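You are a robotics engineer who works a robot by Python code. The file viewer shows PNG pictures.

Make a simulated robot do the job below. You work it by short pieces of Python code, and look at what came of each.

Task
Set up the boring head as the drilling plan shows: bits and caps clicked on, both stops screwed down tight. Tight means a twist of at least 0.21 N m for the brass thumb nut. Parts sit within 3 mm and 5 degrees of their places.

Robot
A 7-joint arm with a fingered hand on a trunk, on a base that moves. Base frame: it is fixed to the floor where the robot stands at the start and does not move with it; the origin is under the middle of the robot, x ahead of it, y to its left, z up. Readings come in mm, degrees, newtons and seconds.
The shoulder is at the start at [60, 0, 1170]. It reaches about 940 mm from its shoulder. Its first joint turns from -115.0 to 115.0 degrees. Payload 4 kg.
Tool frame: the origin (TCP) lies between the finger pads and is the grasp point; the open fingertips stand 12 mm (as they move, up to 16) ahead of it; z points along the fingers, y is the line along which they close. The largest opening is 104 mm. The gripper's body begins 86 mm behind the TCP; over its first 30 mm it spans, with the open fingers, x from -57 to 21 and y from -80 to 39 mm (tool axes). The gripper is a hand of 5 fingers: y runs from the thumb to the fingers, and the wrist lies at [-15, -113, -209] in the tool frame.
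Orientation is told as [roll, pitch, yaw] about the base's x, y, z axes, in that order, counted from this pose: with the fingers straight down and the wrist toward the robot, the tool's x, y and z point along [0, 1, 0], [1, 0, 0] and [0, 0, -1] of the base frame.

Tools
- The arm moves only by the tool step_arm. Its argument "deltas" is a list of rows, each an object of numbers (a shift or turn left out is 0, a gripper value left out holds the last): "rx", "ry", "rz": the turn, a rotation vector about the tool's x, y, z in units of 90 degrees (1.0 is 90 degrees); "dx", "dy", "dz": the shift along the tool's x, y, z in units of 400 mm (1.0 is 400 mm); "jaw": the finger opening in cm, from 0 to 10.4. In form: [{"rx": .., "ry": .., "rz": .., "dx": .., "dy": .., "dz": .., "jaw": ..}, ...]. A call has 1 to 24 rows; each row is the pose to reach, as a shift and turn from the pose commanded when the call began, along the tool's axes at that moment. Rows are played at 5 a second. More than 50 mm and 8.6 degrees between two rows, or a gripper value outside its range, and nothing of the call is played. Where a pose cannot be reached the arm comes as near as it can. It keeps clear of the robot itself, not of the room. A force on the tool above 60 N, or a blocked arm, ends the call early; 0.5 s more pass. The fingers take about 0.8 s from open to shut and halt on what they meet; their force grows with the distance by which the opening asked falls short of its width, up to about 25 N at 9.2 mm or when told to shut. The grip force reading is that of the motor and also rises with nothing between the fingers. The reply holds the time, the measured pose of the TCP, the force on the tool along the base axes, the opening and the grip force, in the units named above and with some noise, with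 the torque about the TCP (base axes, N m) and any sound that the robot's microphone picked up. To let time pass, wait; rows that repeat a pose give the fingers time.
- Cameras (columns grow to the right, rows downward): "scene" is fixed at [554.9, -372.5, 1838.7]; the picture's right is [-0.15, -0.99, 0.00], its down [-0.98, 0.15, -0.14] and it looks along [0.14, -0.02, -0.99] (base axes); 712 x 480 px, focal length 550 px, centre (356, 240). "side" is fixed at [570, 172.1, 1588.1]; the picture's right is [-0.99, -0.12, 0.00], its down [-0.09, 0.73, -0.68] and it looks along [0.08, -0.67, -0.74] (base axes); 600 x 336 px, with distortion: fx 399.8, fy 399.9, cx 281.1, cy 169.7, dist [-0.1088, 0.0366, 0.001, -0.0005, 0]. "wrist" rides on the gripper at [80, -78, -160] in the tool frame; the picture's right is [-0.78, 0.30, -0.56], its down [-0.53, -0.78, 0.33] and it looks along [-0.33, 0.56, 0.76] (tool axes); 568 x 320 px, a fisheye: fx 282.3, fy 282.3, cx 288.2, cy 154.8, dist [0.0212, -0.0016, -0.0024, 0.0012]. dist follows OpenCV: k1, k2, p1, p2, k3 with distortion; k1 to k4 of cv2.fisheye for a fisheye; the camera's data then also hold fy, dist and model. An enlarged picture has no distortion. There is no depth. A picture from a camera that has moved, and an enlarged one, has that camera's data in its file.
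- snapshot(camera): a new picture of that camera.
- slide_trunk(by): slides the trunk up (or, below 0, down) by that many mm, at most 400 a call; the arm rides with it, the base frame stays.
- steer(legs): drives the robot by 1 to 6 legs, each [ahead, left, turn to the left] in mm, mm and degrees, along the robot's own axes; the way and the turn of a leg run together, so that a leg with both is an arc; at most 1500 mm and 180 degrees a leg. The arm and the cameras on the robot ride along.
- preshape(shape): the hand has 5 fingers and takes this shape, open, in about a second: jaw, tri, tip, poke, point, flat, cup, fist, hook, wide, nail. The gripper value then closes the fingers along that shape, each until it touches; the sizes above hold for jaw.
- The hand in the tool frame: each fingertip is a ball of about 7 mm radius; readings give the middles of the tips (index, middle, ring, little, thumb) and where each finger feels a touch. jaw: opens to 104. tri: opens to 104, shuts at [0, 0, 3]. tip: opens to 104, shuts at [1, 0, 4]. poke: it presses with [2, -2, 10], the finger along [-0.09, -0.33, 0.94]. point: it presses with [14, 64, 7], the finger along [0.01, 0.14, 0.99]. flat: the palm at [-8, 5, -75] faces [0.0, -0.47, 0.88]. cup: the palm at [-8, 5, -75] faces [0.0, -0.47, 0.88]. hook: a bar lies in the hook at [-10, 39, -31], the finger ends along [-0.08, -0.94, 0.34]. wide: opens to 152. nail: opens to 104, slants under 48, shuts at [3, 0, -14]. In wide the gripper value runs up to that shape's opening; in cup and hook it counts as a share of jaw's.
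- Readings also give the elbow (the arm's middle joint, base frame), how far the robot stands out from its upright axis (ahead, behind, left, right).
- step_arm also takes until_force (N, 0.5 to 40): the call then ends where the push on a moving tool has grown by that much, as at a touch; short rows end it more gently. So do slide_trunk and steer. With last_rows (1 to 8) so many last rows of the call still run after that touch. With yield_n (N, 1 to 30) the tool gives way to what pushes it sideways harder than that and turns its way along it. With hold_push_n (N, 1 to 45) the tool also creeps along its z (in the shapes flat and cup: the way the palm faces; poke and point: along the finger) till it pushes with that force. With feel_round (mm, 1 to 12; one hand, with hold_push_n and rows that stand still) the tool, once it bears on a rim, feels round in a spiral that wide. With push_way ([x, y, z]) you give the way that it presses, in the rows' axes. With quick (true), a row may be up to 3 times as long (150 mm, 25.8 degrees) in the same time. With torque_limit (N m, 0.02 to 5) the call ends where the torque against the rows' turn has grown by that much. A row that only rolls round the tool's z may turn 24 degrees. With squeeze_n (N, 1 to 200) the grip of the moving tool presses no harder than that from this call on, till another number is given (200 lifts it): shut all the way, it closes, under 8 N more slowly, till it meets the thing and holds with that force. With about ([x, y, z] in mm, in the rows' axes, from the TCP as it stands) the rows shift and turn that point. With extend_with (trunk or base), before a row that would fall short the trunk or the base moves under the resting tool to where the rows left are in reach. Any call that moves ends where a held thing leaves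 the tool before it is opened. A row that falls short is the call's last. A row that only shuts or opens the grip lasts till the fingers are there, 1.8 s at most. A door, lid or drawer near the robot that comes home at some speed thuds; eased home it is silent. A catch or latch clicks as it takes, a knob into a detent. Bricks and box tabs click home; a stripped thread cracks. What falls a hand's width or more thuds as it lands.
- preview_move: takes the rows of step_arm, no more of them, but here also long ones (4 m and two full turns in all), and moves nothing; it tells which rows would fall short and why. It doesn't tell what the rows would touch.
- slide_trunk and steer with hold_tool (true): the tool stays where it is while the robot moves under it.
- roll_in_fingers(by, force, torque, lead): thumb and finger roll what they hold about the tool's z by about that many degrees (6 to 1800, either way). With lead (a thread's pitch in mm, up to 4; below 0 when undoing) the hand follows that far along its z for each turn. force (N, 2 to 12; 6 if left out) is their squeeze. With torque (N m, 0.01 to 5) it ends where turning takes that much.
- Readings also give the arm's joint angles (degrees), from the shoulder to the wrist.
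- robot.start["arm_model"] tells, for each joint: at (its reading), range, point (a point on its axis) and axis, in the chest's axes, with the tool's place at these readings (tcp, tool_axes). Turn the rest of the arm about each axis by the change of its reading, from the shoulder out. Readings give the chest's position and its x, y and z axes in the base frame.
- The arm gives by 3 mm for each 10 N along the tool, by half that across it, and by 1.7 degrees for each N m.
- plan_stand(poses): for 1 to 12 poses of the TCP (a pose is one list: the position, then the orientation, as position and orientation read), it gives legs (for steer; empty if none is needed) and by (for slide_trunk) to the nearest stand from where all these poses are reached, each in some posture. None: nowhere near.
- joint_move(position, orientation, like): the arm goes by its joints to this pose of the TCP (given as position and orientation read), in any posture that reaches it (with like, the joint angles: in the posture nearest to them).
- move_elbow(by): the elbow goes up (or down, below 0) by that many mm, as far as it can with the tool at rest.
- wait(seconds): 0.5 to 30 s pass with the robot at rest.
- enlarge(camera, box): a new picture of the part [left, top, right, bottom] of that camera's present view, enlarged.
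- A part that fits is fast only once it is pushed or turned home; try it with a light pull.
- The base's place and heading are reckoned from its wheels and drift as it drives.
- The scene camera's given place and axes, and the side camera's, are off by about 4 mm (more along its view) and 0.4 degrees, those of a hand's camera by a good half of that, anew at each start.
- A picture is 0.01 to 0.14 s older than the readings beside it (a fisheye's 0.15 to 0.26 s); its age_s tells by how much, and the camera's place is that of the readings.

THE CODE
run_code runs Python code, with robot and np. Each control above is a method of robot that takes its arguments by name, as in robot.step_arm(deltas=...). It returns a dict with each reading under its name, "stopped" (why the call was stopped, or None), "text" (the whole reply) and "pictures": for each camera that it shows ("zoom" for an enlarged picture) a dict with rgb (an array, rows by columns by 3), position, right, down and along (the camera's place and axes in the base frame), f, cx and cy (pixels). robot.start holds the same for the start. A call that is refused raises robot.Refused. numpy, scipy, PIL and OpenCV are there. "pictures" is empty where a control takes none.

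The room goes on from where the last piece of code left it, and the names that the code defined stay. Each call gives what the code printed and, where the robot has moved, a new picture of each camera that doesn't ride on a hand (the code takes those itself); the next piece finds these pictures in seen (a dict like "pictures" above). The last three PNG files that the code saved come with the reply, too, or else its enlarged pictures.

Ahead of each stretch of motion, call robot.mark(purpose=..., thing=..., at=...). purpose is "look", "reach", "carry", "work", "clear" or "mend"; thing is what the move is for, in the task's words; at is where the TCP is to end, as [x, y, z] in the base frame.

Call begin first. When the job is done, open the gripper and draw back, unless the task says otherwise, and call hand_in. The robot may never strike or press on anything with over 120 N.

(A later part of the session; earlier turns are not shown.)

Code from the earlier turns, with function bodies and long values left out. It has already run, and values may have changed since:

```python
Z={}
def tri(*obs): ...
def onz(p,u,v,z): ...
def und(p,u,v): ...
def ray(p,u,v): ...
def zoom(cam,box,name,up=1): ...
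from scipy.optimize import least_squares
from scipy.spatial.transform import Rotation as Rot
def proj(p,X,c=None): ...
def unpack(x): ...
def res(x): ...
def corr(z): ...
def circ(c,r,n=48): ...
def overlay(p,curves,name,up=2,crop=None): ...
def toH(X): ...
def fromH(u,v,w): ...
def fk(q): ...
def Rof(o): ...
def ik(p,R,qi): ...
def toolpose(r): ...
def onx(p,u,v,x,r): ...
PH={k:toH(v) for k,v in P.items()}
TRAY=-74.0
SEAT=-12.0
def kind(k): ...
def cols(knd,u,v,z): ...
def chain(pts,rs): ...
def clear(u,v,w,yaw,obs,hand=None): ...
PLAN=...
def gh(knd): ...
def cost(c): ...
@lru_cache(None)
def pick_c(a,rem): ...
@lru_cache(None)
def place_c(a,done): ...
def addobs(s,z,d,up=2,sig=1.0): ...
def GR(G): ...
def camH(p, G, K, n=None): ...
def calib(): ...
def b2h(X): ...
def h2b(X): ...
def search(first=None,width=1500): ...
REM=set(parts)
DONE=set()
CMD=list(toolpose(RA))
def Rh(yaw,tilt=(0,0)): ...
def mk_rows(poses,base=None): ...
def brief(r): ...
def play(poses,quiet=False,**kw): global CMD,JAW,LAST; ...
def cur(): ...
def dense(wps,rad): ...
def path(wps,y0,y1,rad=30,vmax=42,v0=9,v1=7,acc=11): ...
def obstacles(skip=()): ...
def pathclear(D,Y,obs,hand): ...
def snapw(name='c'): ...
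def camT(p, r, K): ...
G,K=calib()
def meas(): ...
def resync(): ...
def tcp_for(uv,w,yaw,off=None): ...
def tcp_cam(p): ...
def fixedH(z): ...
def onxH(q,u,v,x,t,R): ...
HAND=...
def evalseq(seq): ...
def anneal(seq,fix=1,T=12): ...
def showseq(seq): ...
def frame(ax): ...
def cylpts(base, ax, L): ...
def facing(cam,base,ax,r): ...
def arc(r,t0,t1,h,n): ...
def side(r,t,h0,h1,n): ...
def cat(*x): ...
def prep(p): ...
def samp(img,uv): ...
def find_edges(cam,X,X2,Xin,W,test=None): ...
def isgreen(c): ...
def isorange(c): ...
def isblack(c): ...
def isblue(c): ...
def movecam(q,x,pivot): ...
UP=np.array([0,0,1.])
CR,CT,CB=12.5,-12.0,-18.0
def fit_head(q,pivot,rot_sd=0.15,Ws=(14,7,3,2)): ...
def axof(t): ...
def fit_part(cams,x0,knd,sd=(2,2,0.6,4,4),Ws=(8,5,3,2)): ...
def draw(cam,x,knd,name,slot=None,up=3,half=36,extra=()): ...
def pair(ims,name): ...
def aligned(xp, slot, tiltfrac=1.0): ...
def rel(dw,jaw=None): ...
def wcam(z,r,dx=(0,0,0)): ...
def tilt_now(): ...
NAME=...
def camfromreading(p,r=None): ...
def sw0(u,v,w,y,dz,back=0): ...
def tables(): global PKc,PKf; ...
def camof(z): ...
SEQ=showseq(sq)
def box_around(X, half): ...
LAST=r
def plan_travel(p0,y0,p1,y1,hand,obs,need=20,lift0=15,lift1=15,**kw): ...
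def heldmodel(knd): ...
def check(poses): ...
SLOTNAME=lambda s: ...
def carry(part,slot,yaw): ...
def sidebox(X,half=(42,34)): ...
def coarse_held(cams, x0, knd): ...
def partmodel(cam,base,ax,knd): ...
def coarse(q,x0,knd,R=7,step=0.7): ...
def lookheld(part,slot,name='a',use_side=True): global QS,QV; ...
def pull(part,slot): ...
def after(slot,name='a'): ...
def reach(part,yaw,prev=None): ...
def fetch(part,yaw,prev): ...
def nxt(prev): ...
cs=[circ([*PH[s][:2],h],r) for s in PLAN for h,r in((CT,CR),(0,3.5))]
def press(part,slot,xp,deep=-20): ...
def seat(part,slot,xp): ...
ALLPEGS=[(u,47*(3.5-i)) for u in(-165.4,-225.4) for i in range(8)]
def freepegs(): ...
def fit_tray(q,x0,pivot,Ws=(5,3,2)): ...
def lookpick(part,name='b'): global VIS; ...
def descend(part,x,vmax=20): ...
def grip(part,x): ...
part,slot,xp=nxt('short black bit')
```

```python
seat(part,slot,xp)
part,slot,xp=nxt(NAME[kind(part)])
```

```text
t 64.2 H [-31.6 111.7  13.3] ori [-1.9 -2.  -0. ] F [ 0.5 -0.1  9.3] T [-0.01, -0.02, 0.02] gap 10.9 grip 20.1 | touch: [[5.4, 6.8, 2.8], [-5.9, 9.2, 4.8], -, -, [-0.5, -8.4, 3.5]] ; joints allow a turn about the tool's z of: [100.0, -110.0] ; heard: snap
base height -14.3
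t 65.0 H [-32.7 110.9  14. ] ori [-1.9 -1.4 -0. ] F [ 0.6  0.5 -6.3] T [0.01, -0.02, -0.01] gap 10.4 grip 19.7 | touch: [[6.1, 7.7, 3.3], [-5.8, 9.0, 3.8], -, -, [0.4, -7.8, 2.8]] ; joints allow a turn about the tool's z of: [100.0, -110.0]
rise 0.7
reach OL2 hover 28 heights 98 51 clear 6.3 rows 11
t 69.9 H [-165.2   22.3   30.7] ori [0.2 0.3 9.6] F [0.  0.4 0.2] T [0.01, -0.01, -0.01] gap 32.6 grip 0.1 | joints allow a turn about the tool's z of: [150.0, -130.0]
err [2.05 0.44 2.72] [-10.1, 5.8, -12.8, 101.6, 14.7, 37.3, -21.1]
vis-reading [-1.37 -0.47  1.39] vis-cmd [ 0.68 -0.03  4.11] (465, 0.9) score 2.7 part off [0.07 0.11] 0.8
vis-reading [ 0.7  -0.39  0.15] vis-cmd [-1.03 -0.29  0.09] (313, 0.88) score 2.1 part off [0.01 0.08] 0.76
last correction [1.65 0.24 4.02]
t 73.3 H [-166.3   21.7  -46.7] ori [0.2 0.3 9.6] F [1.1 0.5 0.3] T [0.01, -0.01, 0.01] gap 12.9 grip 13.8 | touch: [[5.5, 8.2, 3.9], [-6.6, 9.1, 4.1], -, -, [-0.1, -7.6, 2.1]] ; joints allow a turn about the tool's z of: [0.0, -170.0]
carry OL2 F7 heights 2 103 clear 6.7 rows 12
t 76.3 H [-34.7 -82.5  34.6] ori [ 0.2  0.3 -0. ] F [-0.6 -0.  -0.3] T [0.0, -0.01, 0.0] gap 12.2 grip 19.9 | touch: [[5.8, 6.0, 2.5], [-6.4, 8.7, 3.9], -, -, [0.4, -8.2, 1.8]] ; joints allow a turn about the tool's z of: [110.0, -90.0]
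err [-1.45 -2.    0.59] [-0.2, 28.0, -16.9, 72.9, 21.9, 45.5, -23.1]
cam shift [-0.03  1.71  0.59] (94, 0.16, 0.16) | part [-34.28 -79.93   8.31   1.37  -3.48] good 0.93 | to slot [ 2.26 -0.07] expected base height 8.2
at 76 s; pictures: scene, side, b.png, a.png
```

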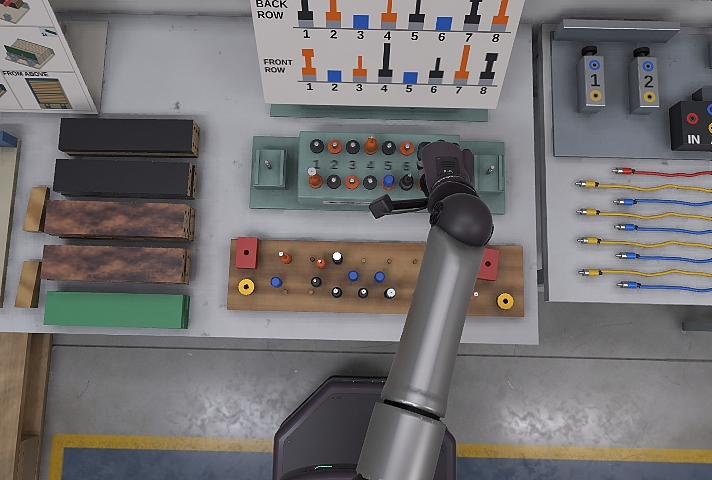

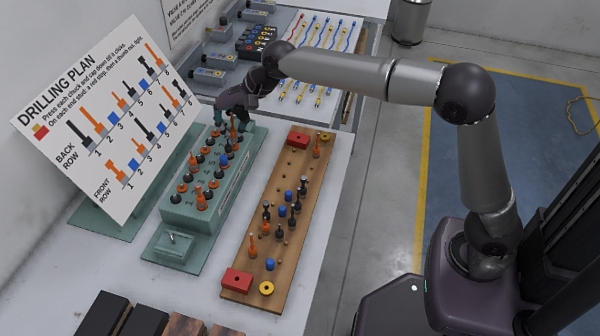

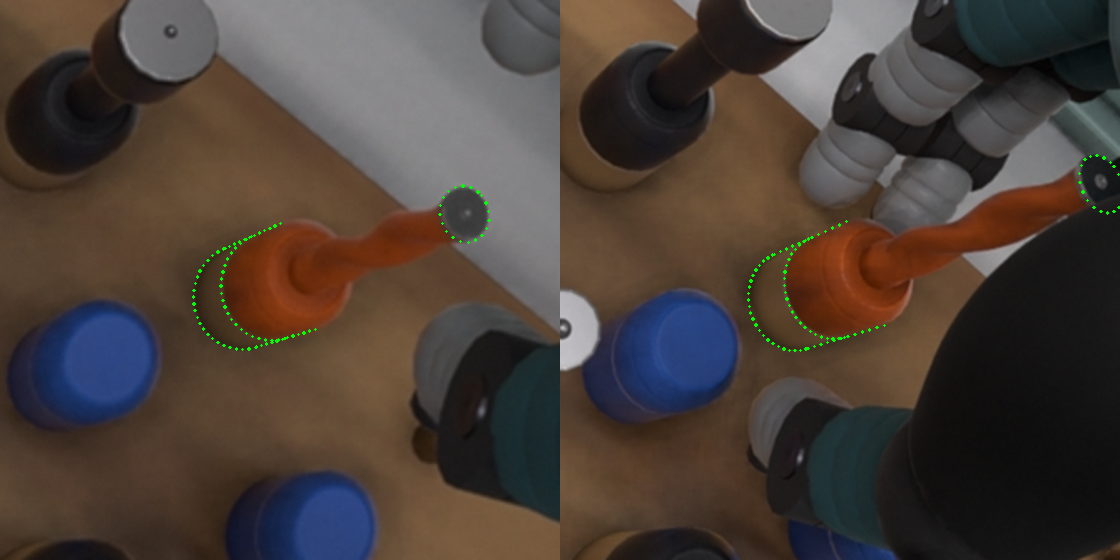

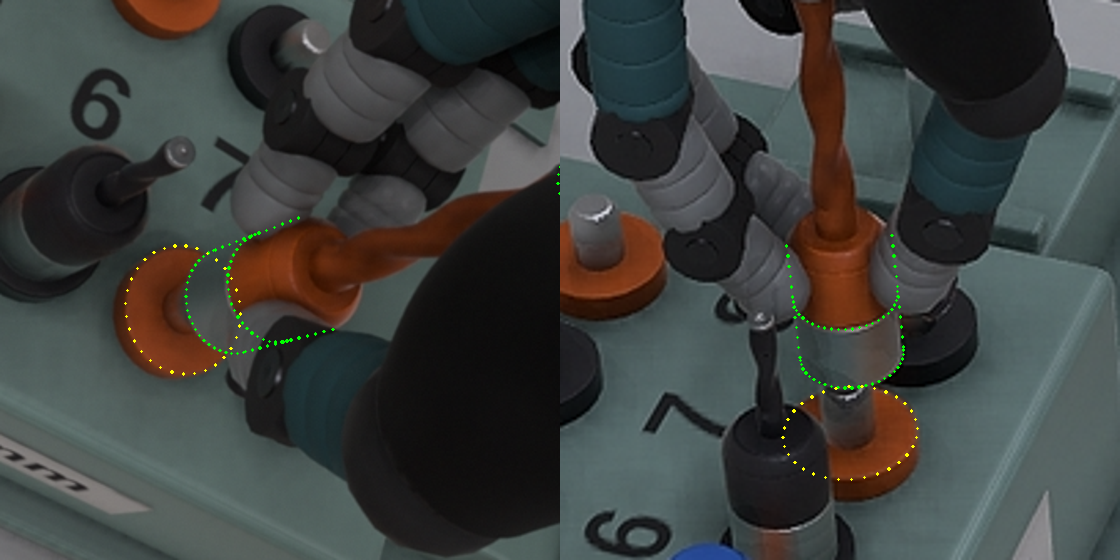

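```python
def descend(part,x,vmax=20):
    p0,y=cur();des=tcp_for(x[:2],TRAY+gh(kind(part)),y);d=np.r_[0.65*(des-VIS)[:2]+0.35*(des-p0)[:2],des[2]-p0[2]-0.4]
    rows,D,Y=path([p0,p0+[0,0,d[2]]],y,y,vmax=vmax,v0=7,v1=4,acc=6)
    poses=[(h2b(q[:3]+np.r_[d[:2],0]*min(1,(i+1)/2)),CMD[1],None) for i,q in enumerate(rows)]
    return play(poses,quiet=True)
def grip(part,x):
    p0,y=cur();des=tcp_for(x[:2],TRAY+gh(kind(part)),y);d=des-VIS;print('last correction',d);d[2]*=0.5
    tp=CMD[0]+GR(G)@d
    poses=[(tp,CMD[1],2.4),(tp,CMD[1],0.0)] if np.abs(d).max()>1.2 else [(CMD[0],CMD[1],0.0)]
    return play(poses,squeeze_n=20)
seat(part,slot,xp)
part,slot,xp=nxt(NAME[kind(part)])
```

```text
t 78.4 H [-31.7 -79.4  13.8] ori [-3.5 -1.6 -0.1] F [-1.6 -1.7 11.6] T [0.04, 0.04, -0.03] gap 12.2 grip 19.9 | touch: [[4.9, 7.5, 2.9], [-5.9, 9.0, 4.3], -, -, [-1.3, -9.0, 1.2]] ; joints allow a turn about the tool's z of: [120.0, -90.0] ; heard: snap
base height -12.5
t 79.0 H [-31.3 -79.9  15.6] ori [-3.3 -1.  -0.1] F [-2.8 -1.5 -2.5] T [0.04, 0.03, 0.05] gap 11.8 grip 19.7 | touch: [[4.6, 6.9, 2.6], [-5.7, 9.2, 3.9], -, -, [-0.4, -8.7, 1.6]] ; joints allow a turn about the tool's z of: [120.0, -90.0]
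rise 1.8
reach KW2 hover 16 heights 120 32 clear 6.1 rows 13
t 83.5 H [-226.7  -24.4   17.5] ori [ -0.4   0.1 -40.2] F [ 0.1 -0.1 -0.4] T [0.02, 0.0, 0.01] gap 33.6 grip 0.1 | joints allow a turn about the tool's z of: [130.0, -200.0]
err [ 1.08 -0.92  1.45] [-35.2, -1.4, -27.9, 110.9, -36.5, 49.5, 65.9]
vis-reading [-2.89 -1.31  2.84] vis-cmd [-1.81 -2.23  4.29] (299, 0.93) score 2.9 part off [-0.07  0.16] 0.69
vis-reading [-0.82  0.79  0.01] vis-cmd [-2.43  0.15  2.87] (211, 0.94) score 2.0 part off [-0.07 -0.1 ] 0.76
last correction [ 1.25 -1.85 -2.47]
t 87.0 H [-224.1  -24.1  -47.1] ori [ -0.3   0.2 -40.2] F [1.3 0.7 0.1] T [-0.01, -0.01, -0.04] gap 11.8 grip 14.2 | touch: [[6.6, 9.6, 3.9], [-7.2, 8.8, 4.5], -, -, [0.2, -8.0, 2.8]] ; joints allow a turn about the tool's z of: [160.0, -20.0]
carry KW2 F8 heights 0 124 clear 9.4 rows 14
t 90.8 H [ -34.  -112.5   36. ] ori [-0.1  0.4 -0. ] F [-0.5 -0.6 -0.6] T [0.04, 0.0, 0.01] gap 11.0 grip 20.0 | touch: [[5.9, 8.8, 3.9], [-5.9, 8.9, 3.9], -, -, [0.1, -8.2, 1.8]] ; joints allow a turn about the tool's z of: [110.0, -80.0]
err [-0.75 -0.02  1.97] [2.5, 29.3, -18.2, 70.8, 25.2, 47.3, -27.8]
cam shift [-0.    1.12  0.08] (96, 0.17, 0.16) | part [ -33.61 -110.09    9.78    1.47   -0.63] good 0.85 | to slot [ 1.59 -1.91] expected base height 9.1
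at 91 s; pictures: scene, side, b.png, a.png
```

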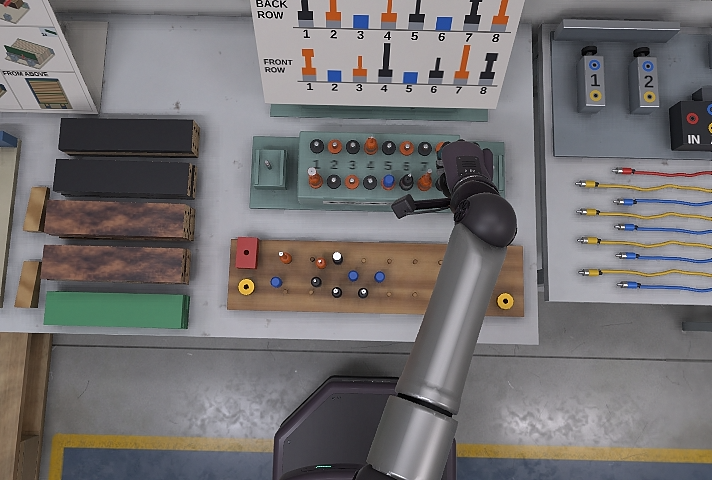

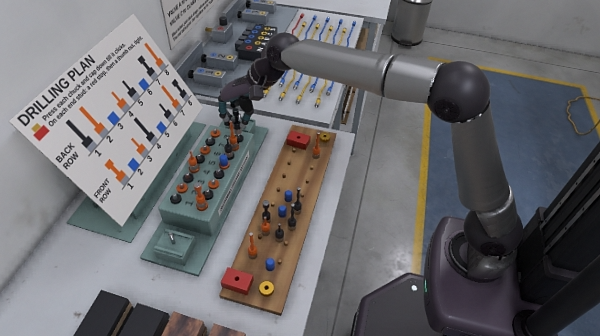

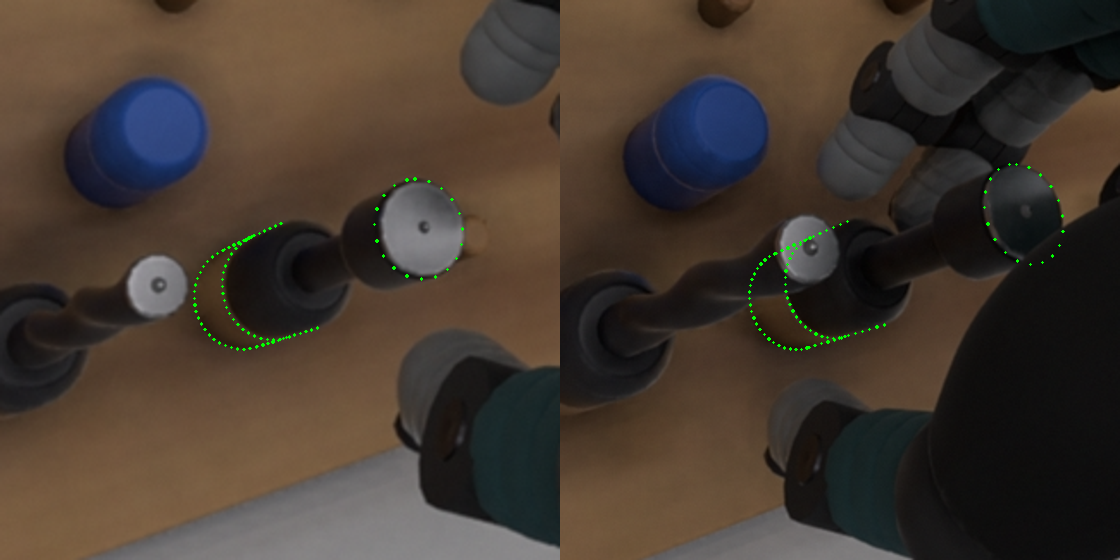

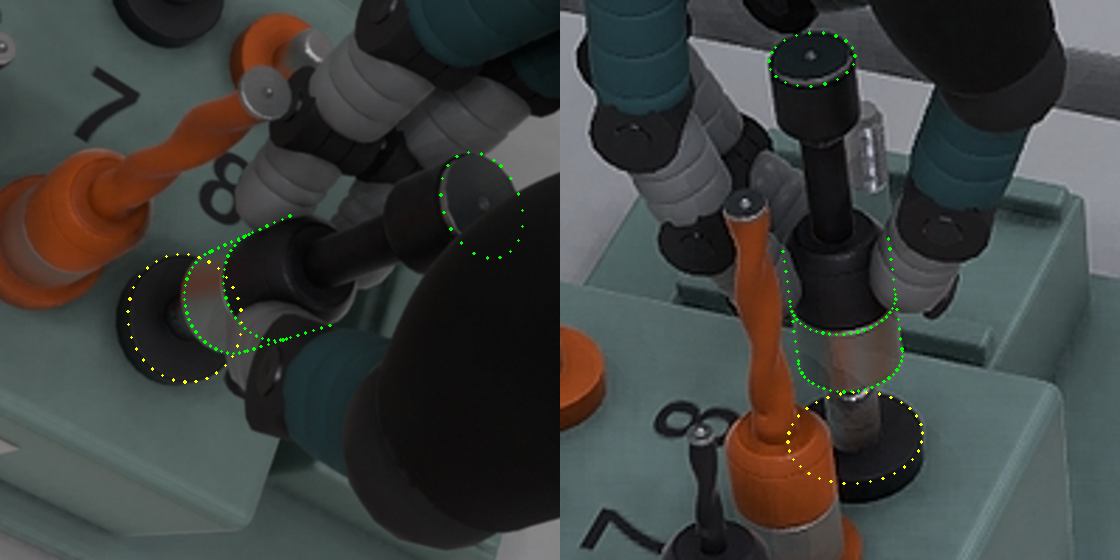

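```python
seat(part,slot,xp)
part,slot,xp=nxt(NAME[kind(part)])
```

```text
t 92.8 H [ -33.2 -113.2   13.8] ori [-0.8 -1.8 -0. ] F [-0.8 -0.7 14.6] T [0.02, 0.0, 0.0] gap 10.9 grip 19.5 | touch: [[5.9, 9.2, 3.4], [-6.0, 8.0, 4.8], -, -, [-1.5, -7.3, 3.1]] ; joints allow a turn about the tool's z of: [120.0, -90.0] ; heard: snap
base height -12.4
t 93.5 H [ -32.5 -114.4   14.9] ori [-0.6 -1.   0.2] F [ 3.2  0.4 -5. ] T [0.02, -0.03, 0.02] gap 10.1 grip 19.8 | touch: [[6.5, 9.4, 3.7], [-5.5, 8.6, 5.4], -, -, [-0.4, -8.2, 1.8]] ; joints allow a turn about the tool's z of: [120.0, -90.0]
rise 1.1
reach C3 hover -26 heights 127 11 clear 6.5 rows 13
t 98.4 H [-197.    -6.7  -24.9] ori [-0.3  0.2  4.6] F [-0.1  0.3 -0.1] T [-0.03, 0.04, -0.02] gap 32.6 grip 0.1 | joints allow a turn about the tool's z of: [0.0, -180.0]
err [0.06 0.34 1.14] [-9.1, 4.2, -14.8, 112.9, 15.5, 27.4, -21.9]
vis-reading [ 0.35 -0.87  1.65] vis-cmd [ 0.41 -0.53  2.79] (261, 0.89) score 2.5 part off [-0.03 -0.12] 0.96
vis-reading [-1.29 -0.34  0.07] vis-cmd [ 0.7  -0.34  1.81] (218, 0.92) score 2.2 part off [ 0.01 -0.18] 1.0
last correction [-0.39 -0.07 -1.41]
t 100.8 H [-195.5   -6.8  -51.2] ori [-0.3  0.2  4.6] F [-0.2  0.7  0. ] T [0.0, -0.02, 0.03] gap 11.8 grip 19.8 | mean force: [-0.16, -0.11, 0.03] ; touch: [[5.8, 6.7, 3.8], [-5.7, 6.8, 3.1], -, -, [-0.5, -10.2, 2.2]] ; joints allow a turn about the tool's z of: [0.0, -190.0]
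carry C3 B6 heights 31 112 clear 11.4 rows 15
t 104.4 H [ 28.7 -49.   28. ] ori [-0.1  0.3  0.1] F [ 0.1  0.1 -0. ] T [0.04, 0.0, -0.02] gap 10.0 grip 15.1 | touch: [[6.6, 6.9, 3.2], [-5.0, 6.6, 3.6], -, -, [-0.2, -10.0, 2.6]] ; joints allow a turn about the tool's z of: [80.0, -60.0]
err [-2.17 -0.47 -0.55] [-2.2, 38.4, -16.4, 57.9, 19.6, 49.2, -16.0]
cam shift [0.26 1.21 0.05] (91, 0.21, 0.21) | part [ 26.57 -45.9    7.36   0.59  -1.08] good 0.88 | to slot [ 5.45 -2.1 ] expected base height 6.5
at 104 s; pictures: scene, side, b.png, a.png
```

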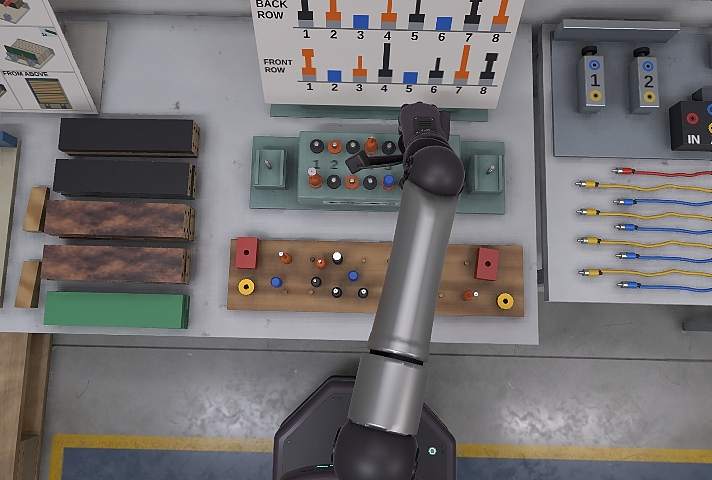

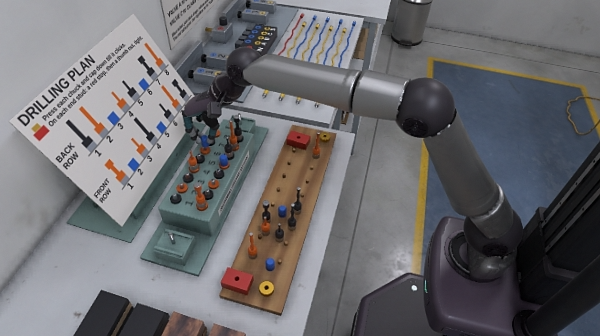

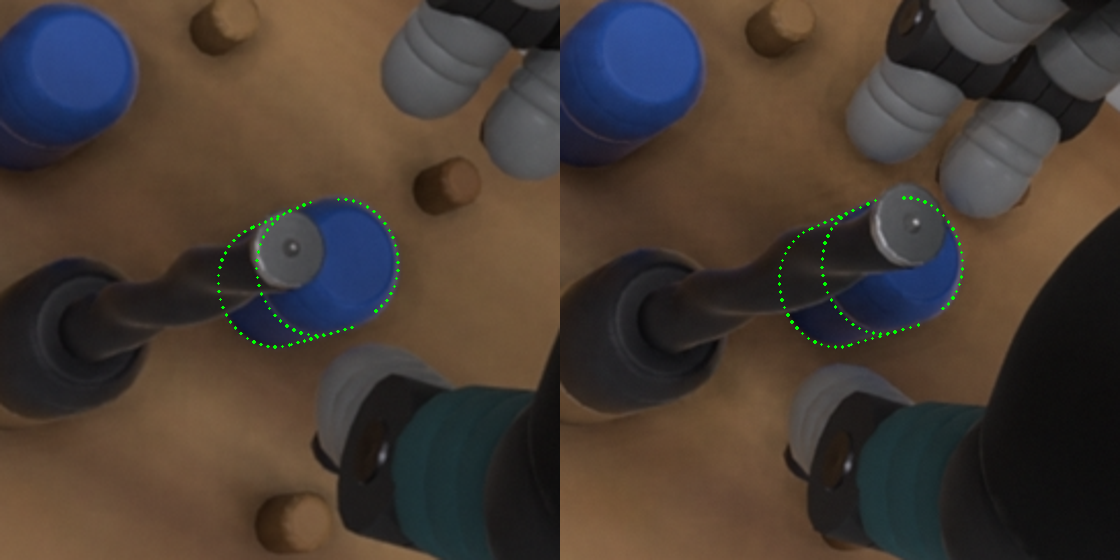

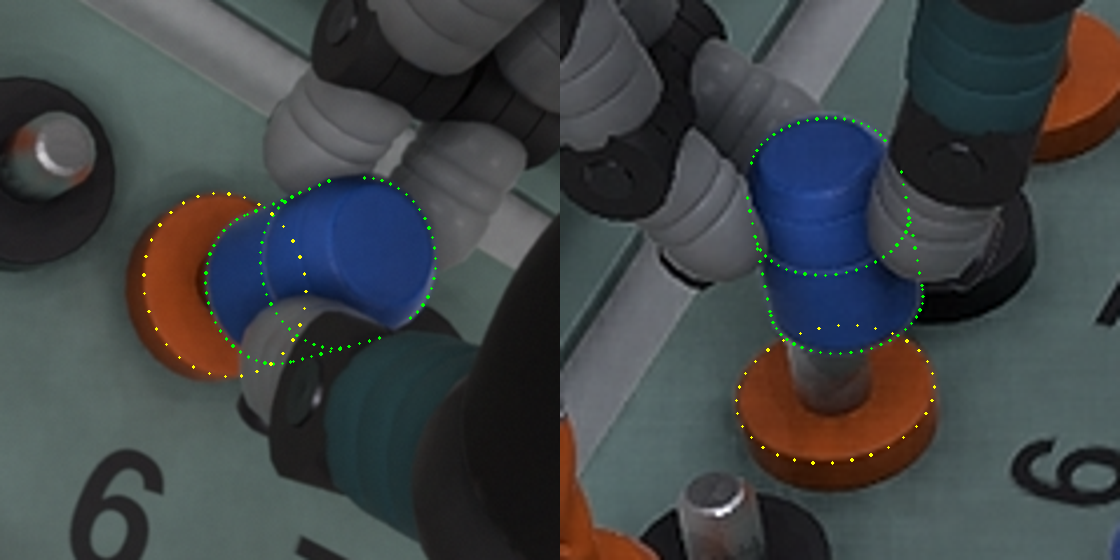

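```python
def approach(part,slot,xp):
    fa=aligned(xp,slot)
    robot.mark(purpose='carry',thing=NAME[kind(part)]+' to '+SLOTNAME(slot),at=[float(x) for x in fa(SEAT)[0]])
    play([fa(xp[2]-1.5,0.6),fa(4.5)],quiet=True)
    return lookheld(part,slot,'c')
def press(part,slot,xp,deep=-20):
    knd=kind(part);fa=aligned(xp,slot);w0=meas()[2]-xp[2]
    robot.mark(purpose='work',thing='press '+NAME[knd]+' onto '+SLOTNAME(slot),at=[float(x) for x in fa(SEAT)[0]])
    first=[fa(max(xp[2]-2,4.5),0.8),fa(3)] if xp[2]>6 else [fa(xp[2]-1.5)]
    r=play(first+[fa(0),fa(-4),fa(-8),fa(-12),fa(-16),fa(deep)],until_force=22)
    base=meas()[2]-w0;print('base height',round(base,1))
    return ('snap' in r['text'] or 'click' in r['text']),base
def seat(part,slot,xp):
    if np.hypot(*(PH[slot][:2]-xp[:2]))>4:
        xp=approach(part,slot,xp);assert np.hypot(*(PH[slot][:2]-xp[:2]))<3
    ok,b=press(part,slot,xp)
    if not ok: after(slot,'c');raise RuntimeError('no click')
    if not pull(part,slot): after(slot,'c');raise RuntimeError('pull freed it?')
seat(part,slot,xp)
part,slot,xp=nxt(NAME[kind(part)])
```

```text
cam shift [-0.7   1.54 -0.1 ] (70, 0.2, 0.19) | part [ 32.82 -48.08   3.22   2.     1.7 ] good 0.85 | to slot [-0.8   0.08] expected base height 2.6
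t 107.4 H [ 37.1 -52.9  16. ] ori [ 0.5 -3.1 -0.6] F [ 3.4 -4.4 16.9] T [0.03, 0.08, -0.01] gap 9.6 grip 19.8 | touch: [[6.3, 6.7, 4.3], [-7.0, 9.0, 2.3], -, -, [-1.3, -7.5, 1.4]] ; joints allow a turn about the tool's z of: [90.0, -70.0]
base height -5.0
Traceback (most recent call last):
  File "code55", line 19, in <module>
    seat(part,slot,xp)
    ~~~~^^^^^^^^^^^^^^
  File "code55", line 17, in seat
    if not ok: after(slot,'c');raise RuntimeError('no click')
                               ^^^^^^^^^^^^^^^^^^^^^^^^^^^^^^
RuntimeError: no click
at 107 s; pictures: scene, side, c.png
```

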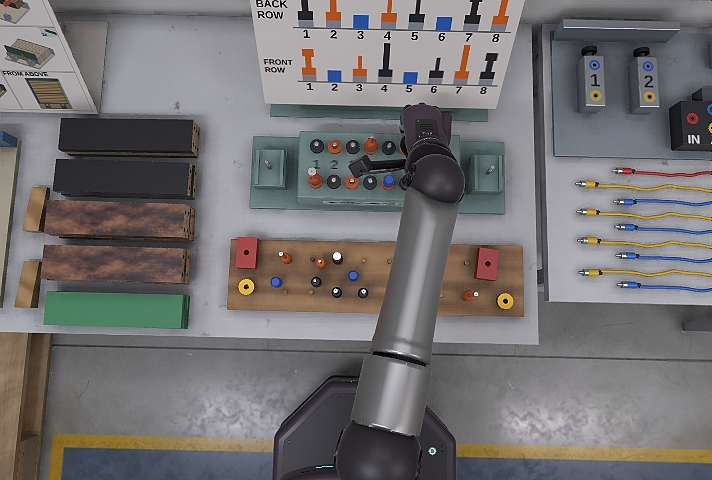

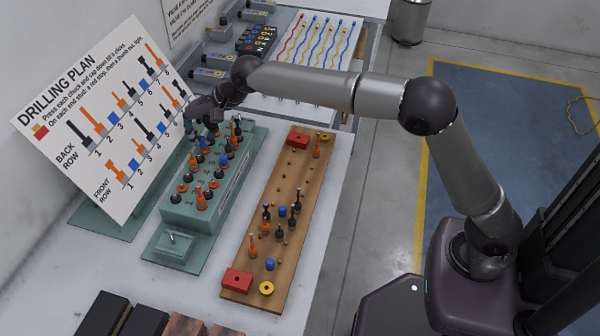

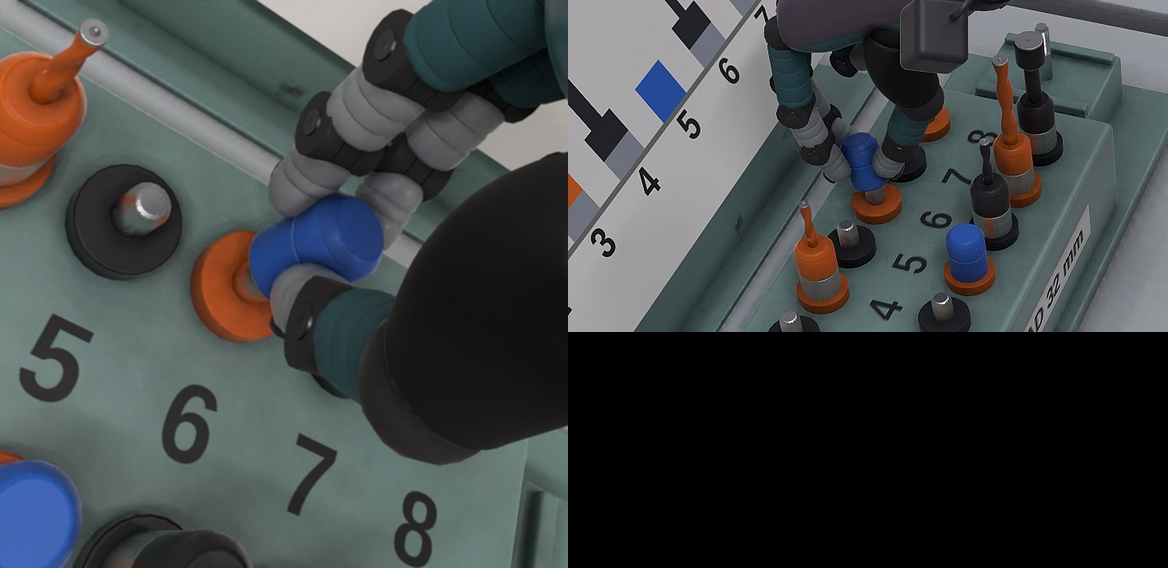

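```python
robot.mark(purpose='mend',thing='blue cap that caught on the top of back spindle 6',at=[float(x) for x in rel(22)[0]])
r=play([rel(9),rel(17),rel(22),rel(22)])
print(b2h(CMD[0]))
xp=lookheld(part,slot,'a')
```

```text
t 108.4 H [ 34.3 -50.7  26. ] ori [ 0.5 -2.4 -0.5] F [-0.4  0.2 -0.2] T [-0.01, 0.02, 0.0] gap 9.1 grip 19.9 | touch: [[6.3, 6.6, 3.5], [-6.5, 8.2, 3.4], -, -, [0.1, -8.6, 1.9]] ; joints allow a turn about the tool's z of: [90.0, -60.0]
[ 34.53 -50.75  24.5 ]
cam shift [-0.59  0.91 -1.87] (72, 0.24, 0.24) | part [ 32.28 -49.53   3.82   6.6   -4.79] good 0.9 | to slot [-0.26  1.53] expected base height 2.7
at 108 s; pictures: scene, side, a.png
```

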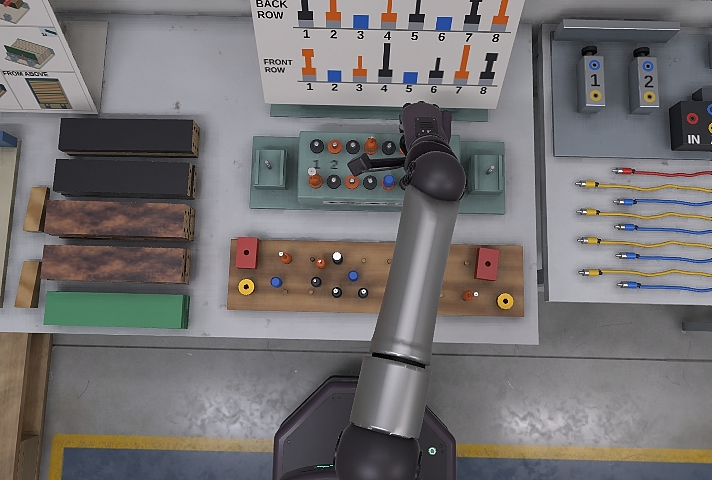

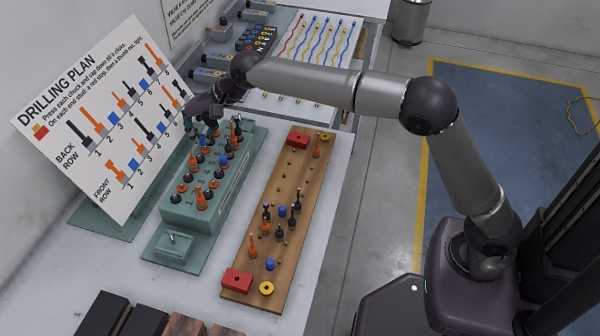

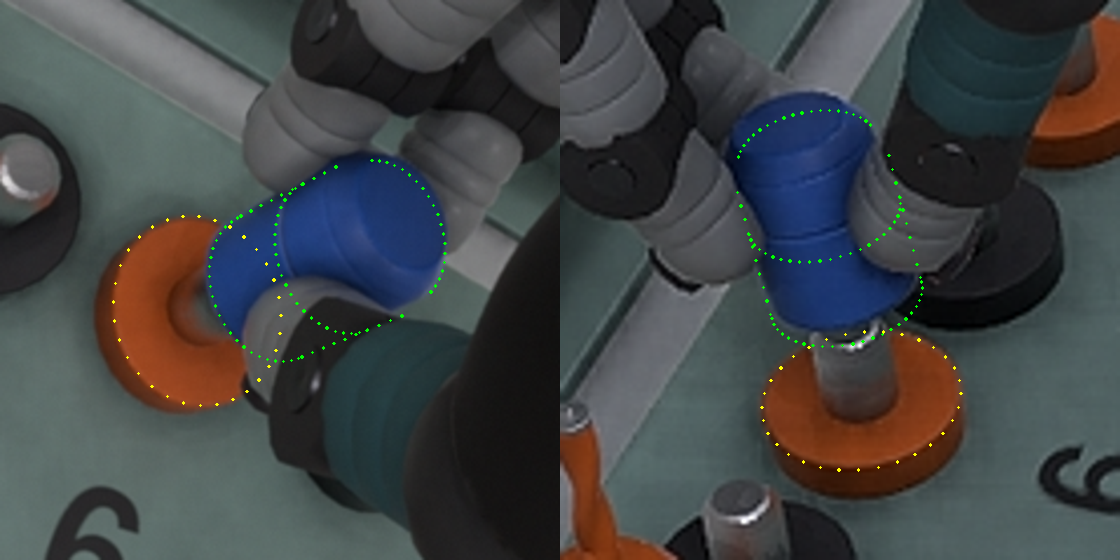

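```python
def settle():
    global LAST
    LAST=robot.wait(seconds=0.5)
settle();brief(LAST)
xp=lookheld(part,slot,'a')
for t0 in ([8,-2],[10,-5],[6,0]):
    x,g=fit_part([QV,QS],np.r_[xp[:3],t0],'C',sd=(2,2,2,6,6),Ws=(5,3,2,2));print(x,g)
pair([draw(c,x,'C',None,slot,half=30) for c in (QV,QS)],'b')
```

```text
t 108.9 H [ 34.4 -50.9  25.9] ori [ 0.5 -2.4 -0.5] F [ 0.1 -0.7 -0.3] T [-0.03, 0.01, 0.02] gap 9.0 grip 20.2 | mean force: [0.01, 0.12, -0.3] ; touch: [[6.4, 6.8, 3.4], [-7.1, 8.4, 3.6], -, -, [0.0, -8.8, 2.1]]
cam shift [-0.18  1.28 -0.48] (84, 0.28, 0.28) | part [ 32.91 -49.84   4.08   7.08  -4.93] good 0.89 | to slot [-0.89  1.84] expected base height 4.0
[ 30.79 -48.39   7.48  12.21  -3.96] 0.8709677419354839
[ 30.72 -48.19   7.88  11.16  -4.24] 0.8857142857142857
[ 32.8  -49.87   3.89   9.02  -2.16] 0.8648648648648649
at 109 s; pictures: scene, side, a.png, b.png
```

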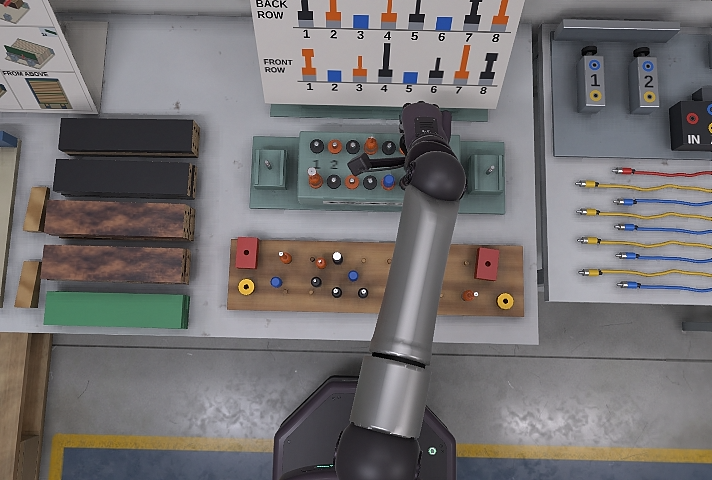

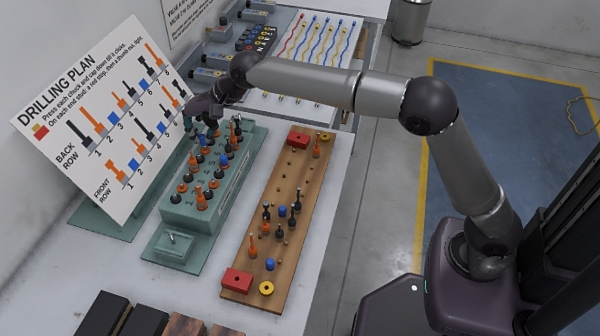

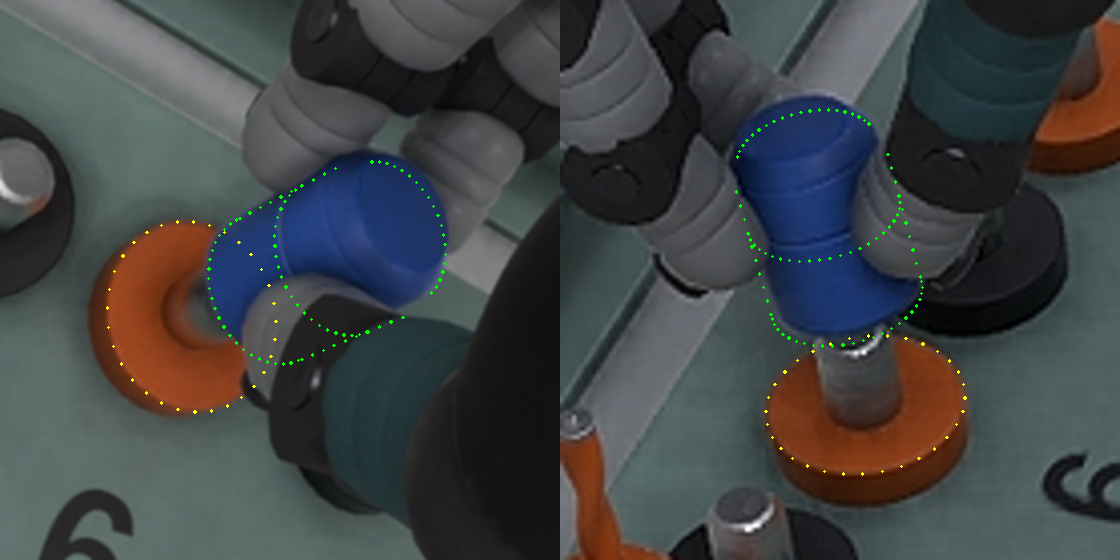

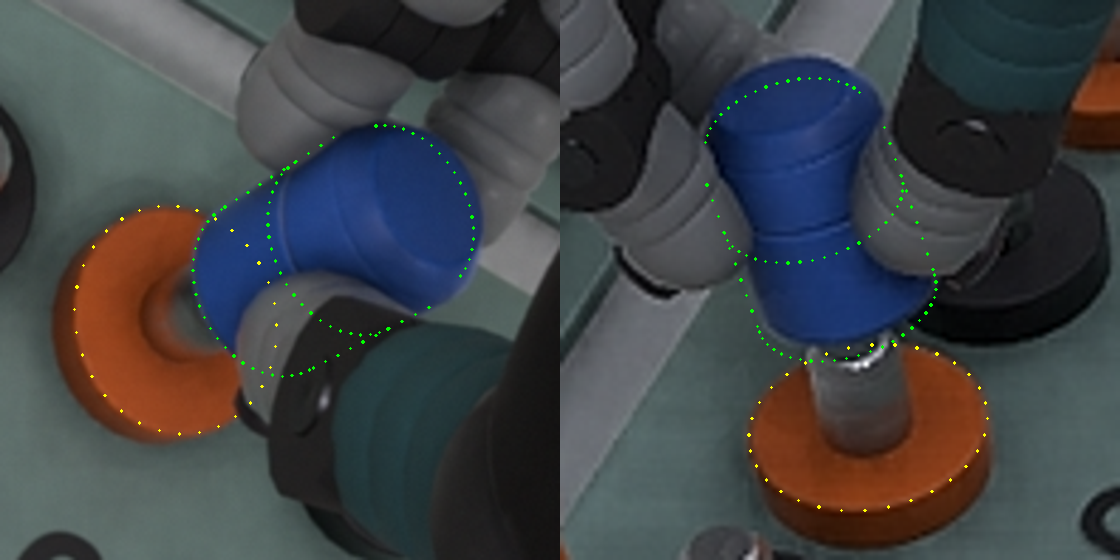

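```python
x,g=fit_part([QV,QS],np.r_[30.75,-48.3,7.7,11.5,-4.1],'C',sd=(2,2,2,6,6),Ws=(3,2,2));print(x,g);xp=x
pair([draw(c,x,'C',None,slot,half=30) for c in (QV,QS)],'b')
def clear_pose(pose,obs,hand):
    X=hand[:,:3]@(GR(G).T@pose[1]).T+b2h(pose[0]);O=np.array(obs)
    dh=np.maximum(np.hypot(X[:,None,0]-O[None,:,0],X[:,None,1]-O[None,:,1])-O[None,:,2],0);dz=np.maximum(X[:,None,2]-O[None,:,3],0)
    c=np.hypot(dh,dz)-hand[:,3:4];i=np.unravel_index(c.argmin(),c.shape);return round(c.min(),1),hand[i[0]].round(),O[i[1]].round()
def aligned(xp,slot,tiltfrac=1.0,dyaw=0):
    ax=axof(xp[3:]);ax/=np.linalg.norm(ax);rv=np.cross(ax,UP)*tiltfrac
    pc=b2h(CMD[0]);Rc=CMD[1].copy();arm=meas()-xp[:3];bias=pc-meas()
    def f(w,s=1.0):
        Rd=Rot.from_rotvec([0,0,np.radians(dyaw)*s]).as_matrix()@Rot.from_rotvec(rv*s).as_matrix();b=np.r_[xp[:2]+(PH[slot][:2]-xp[:2])*s,w]
        return (h2b(b+Rd@arm+bias),GR(G)@Rd@GR(G).T@Rc,None)
    return f
obs=obstacles(skip=[slot])
for tf,dy in [(1,0),(0.7,0),(1,-15),(1,-25),(0.8,-20)]:
    print(tf,dy,clear_pose(aligned(xp,slot,tf,dy)(SEAT-1),obs,HAND))
```

```text
[ 30.48 -48.09   8.3   11.76  -3.94] 0.8666666666666667
1 0 (np.float64(2.2), array([  2., -34., -56.,  14.]), array([-32., -48.,   2.,  45.]))
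0.7 0 (np.float64(6.5), array([  2., -34., -56.,  14.]), array([-32., -48.,   2.,  45.]))
1 -15 (np.float64(9.1), array([  2., -34., -59.,  15.]), array([-32., -48.,   2.,  45.]))
1 -25 (np.float64(10.2), array([-8., 22.,  4.,  7.]), array([ 32., -80.,   5.,   0.]))
0.8 -20 (np.float64(12.2), array([-8., 22.,  4.,  7.]), array([ 32., -80.,   5.,   0.]))
at 109 s; pictures: b.png
```

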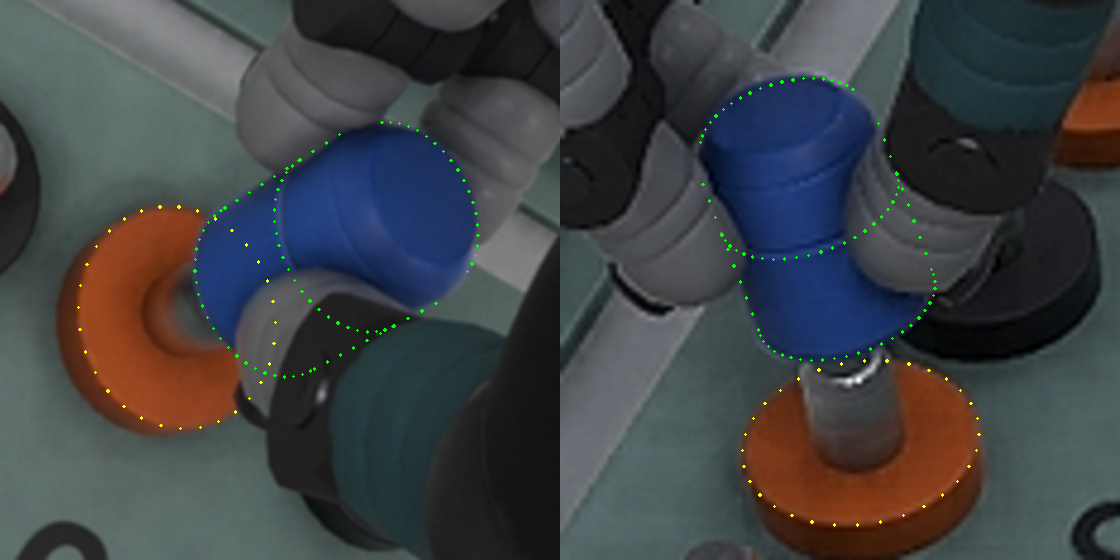

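```python
def lookheld(part,slot,name='a',use_side=True,x0=None):
    global QV,QS
    knd=kind(part);Z['v']=zoom('wrist',[180,110,360,310],None);q0_=camfromreading(Z['v'])
    QV,x,info,e=fit_head(q0_,meas(),rot_sd=0.25,Ws=(16,8,3,2))
    Z['sv']=zoom('side',sidebox(PH[slot]+[0,0,25]),None);QS=fixedH('sv');QS['position']=QS['position']+[0.0,-0.3,-0.7]
    _,y=cur();t=meas()+x[:3]
    if x0 is None: x0=np.r_[t+GR(G).T@toolpose(LAST)[1]@[1.0,0.0,gh(knd)-0.5],1,-1]
    cams=[QV,QS] if use_side else [QV]
    x1=coarse_held(cams,np.array(x0,float),knd);xp,g=fit_part(cams,x1,knd,sd=(2,2,1,3,3),Ws=(3,2,2))
    print('cam shift',x[:3],info,'| part',xp,'good',round(g,2),'| to slot',PH[slot][:2]-xp[:2],'expected base height',round(x0[2],1))
    pair([draw(c,xp,knd,None,slot,half=32 if knd[-1] in 'CS' else 46) for c in (QV,QS)],name);return xp
fa=aligned(xp,slot,0.9,-18)
robot.mark(purpose='mend',thing='right the blue cap over back spindle 6',at=[float(x) for x in fa(SEAT)[0]])
r=play([fa(8,0.15),fa(7.5,0.4),fa(7,0.65),fa(6,0.87),fa(5.5,1)]);settle()
xp=lookheld(part,slot,'a',x0=[*PH[slot][:2],5.5,1,0])
```

```text
t 110.3 H [ 30.9 -49.4  21.9] ori [ -3.  -12.7 -17.8] F [ 0.2 -0.6 -1.5] T [-0.01, -0.01, 0.01] gap 8.9 grip 20.5 | touch: [[5.8, 7.2, 4.0], [-6.7, 7.8, 3.2], -, -, [-0.4, -9.2, 2.3]] ; joints allow a turn about the tool's z of: [90.0, -100.0]
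cam shift [1.01 1.38 0.21] (63, 0.4, 0.39) | part [ 31.33 -47.24   4.57   2.42  -0.77] good 0.88 | to slot [ 0.69 -0.76] expected base height 5.5
at 111 s; pictures: scene, side, a.png
```

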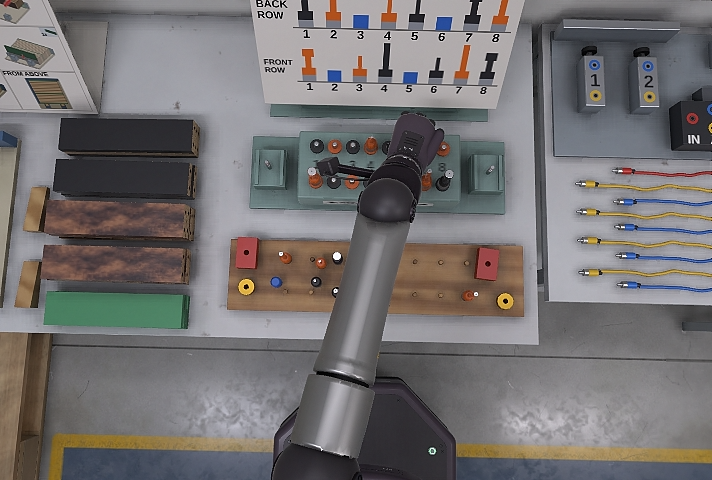

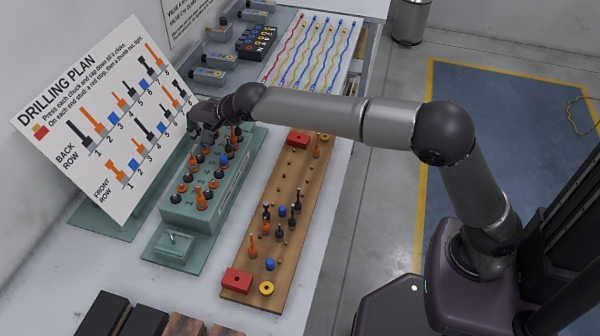

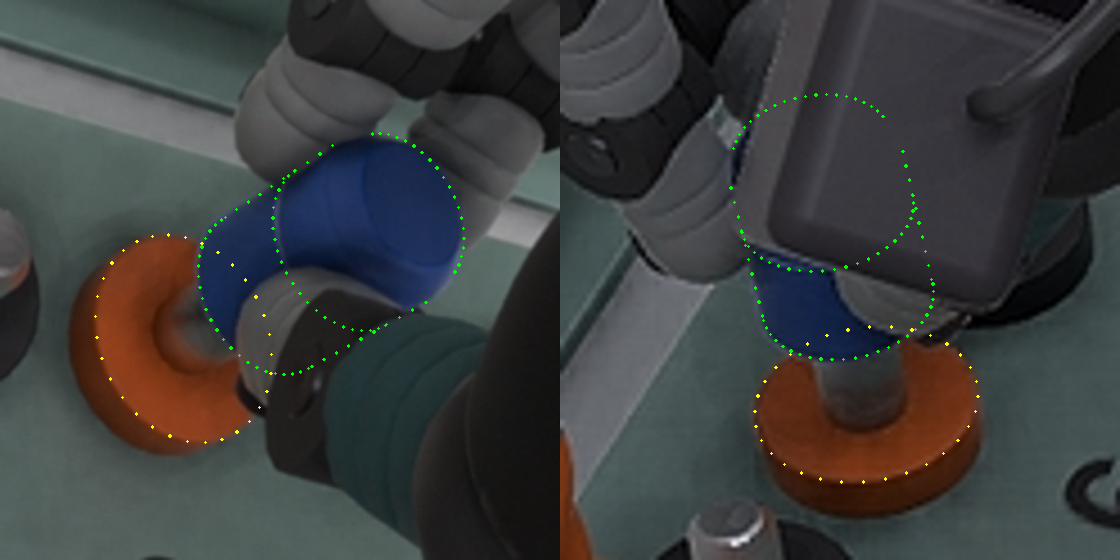

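```python
def press(part,slot,xp,deep=-20,tf=None):
    knd=kind(part);tf=(0.5 if knd=='C' else 1.0) if tf is None else tf;fa=aligned(xp,slot,tf);w0=meas()[2]-xp[2]
    robot.mark(purpose='work',thing='press '+NAME[knd]+' onto '+SLOTNAME(slot),at=[float(x) for x in fa(SEAT)[0]])
    first=[fa(max(xp[2]-2,4.5),0.8),fa(3.2),fa(1.5)] if xp[2]>6 else [fa(xp[2]-1.5),fa(1.5)]
    r=play(first+[fa(-1.5),fa(-4.8)],until_force=4)
    if r['stopped'] or r['force'][2]>2.8:
        if meas()[2]-w0>-3.5: print('caught at',meas()[2]-w0);return False,meas()[2]-w0
        r=play([rel(d) for d in(-3,-7,-11,-15)],until_force=22)
    else: r=play([fa(-8),fa(-12),fa(-16),fa(deep)],until_force=22)
    base=meas()[2]-w0;print('base height',round(base,1))
    return ('snap' in r['text'] or 'click' in r['text']),base
def approach(part,slot,xp):
    fa=aligned(xp,slot,0.5 if kind(part)=='C' else 1)
    robot.mark(purpose='carry',thing=NAME[kind(part)]+' to '+SLOTNAME(slot),at=[float(x) for x in fa(SEAT)[0]])
    play([fa(xp[2]-1.5,0.6),fa(4.5)],quiet=True);settle()
    return lookheld(part,slot,'c',x0=[*PH[slot][:2],4.5,0,0])
def nxt(prev):
    part,(py,_),slot,(sy,_)=[s for s in SEQ if s[2] not in DONE][0]
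    fetch(part,py,prev);carry(part,slot,sy);settle();return part,slot,lookheld(part,slot)
seat(part,slot,xp);after(slot)
```

```text
t 112.2 H [ 32.5 -49.8  13.2] ori [ -3.  -14.3 -17.5] F [-0.7  0.7  0.5] T [0.0, -0.01, 0.01] gap 9.4 grip 19.8 | touch: [[5.6, 7.2, 3.6], [-6.8, 8.7, 3.6], -, -, [0.4, -8.1, 1.3]] ; joints allow a turn about the tool's z of: [90.0, -100.0]
t 113.3 H [ 32.6 -49.1   4.8] ori [ -3.  -14.8 -17.5] F [-4.   2.2 10.8] T [0.01, 0.04, 0.0] gap 10.1 grip 19.9 | touch: [[5.0, 6.2, 3.3], [-6.8, 7.7, 3.3], -, -, [-0.3, -9.2, 0.7]] ; joints allow a turn about the tool's z of: [90.0, -110.0] ; heard: snap
base height -12.5
t 113.9 H [ 33.  -49.9   4.5] ori [ -3.2 -14.1 -17.7] F [-1.9  3.5 -5.2] T [0.01, -0.01, 0.0] gap 10.1 grip 20.2 | touch: [[5.4, 6.1, 2.6], [-6.9, 8.4, 3.4], -, -, [0.2, -8.8, 0.3]] ; joints allow a turn about the tool's z of: [90.0, -100.0]
rise -0.3
at 114 s; pictures: scene, side, a.png
```

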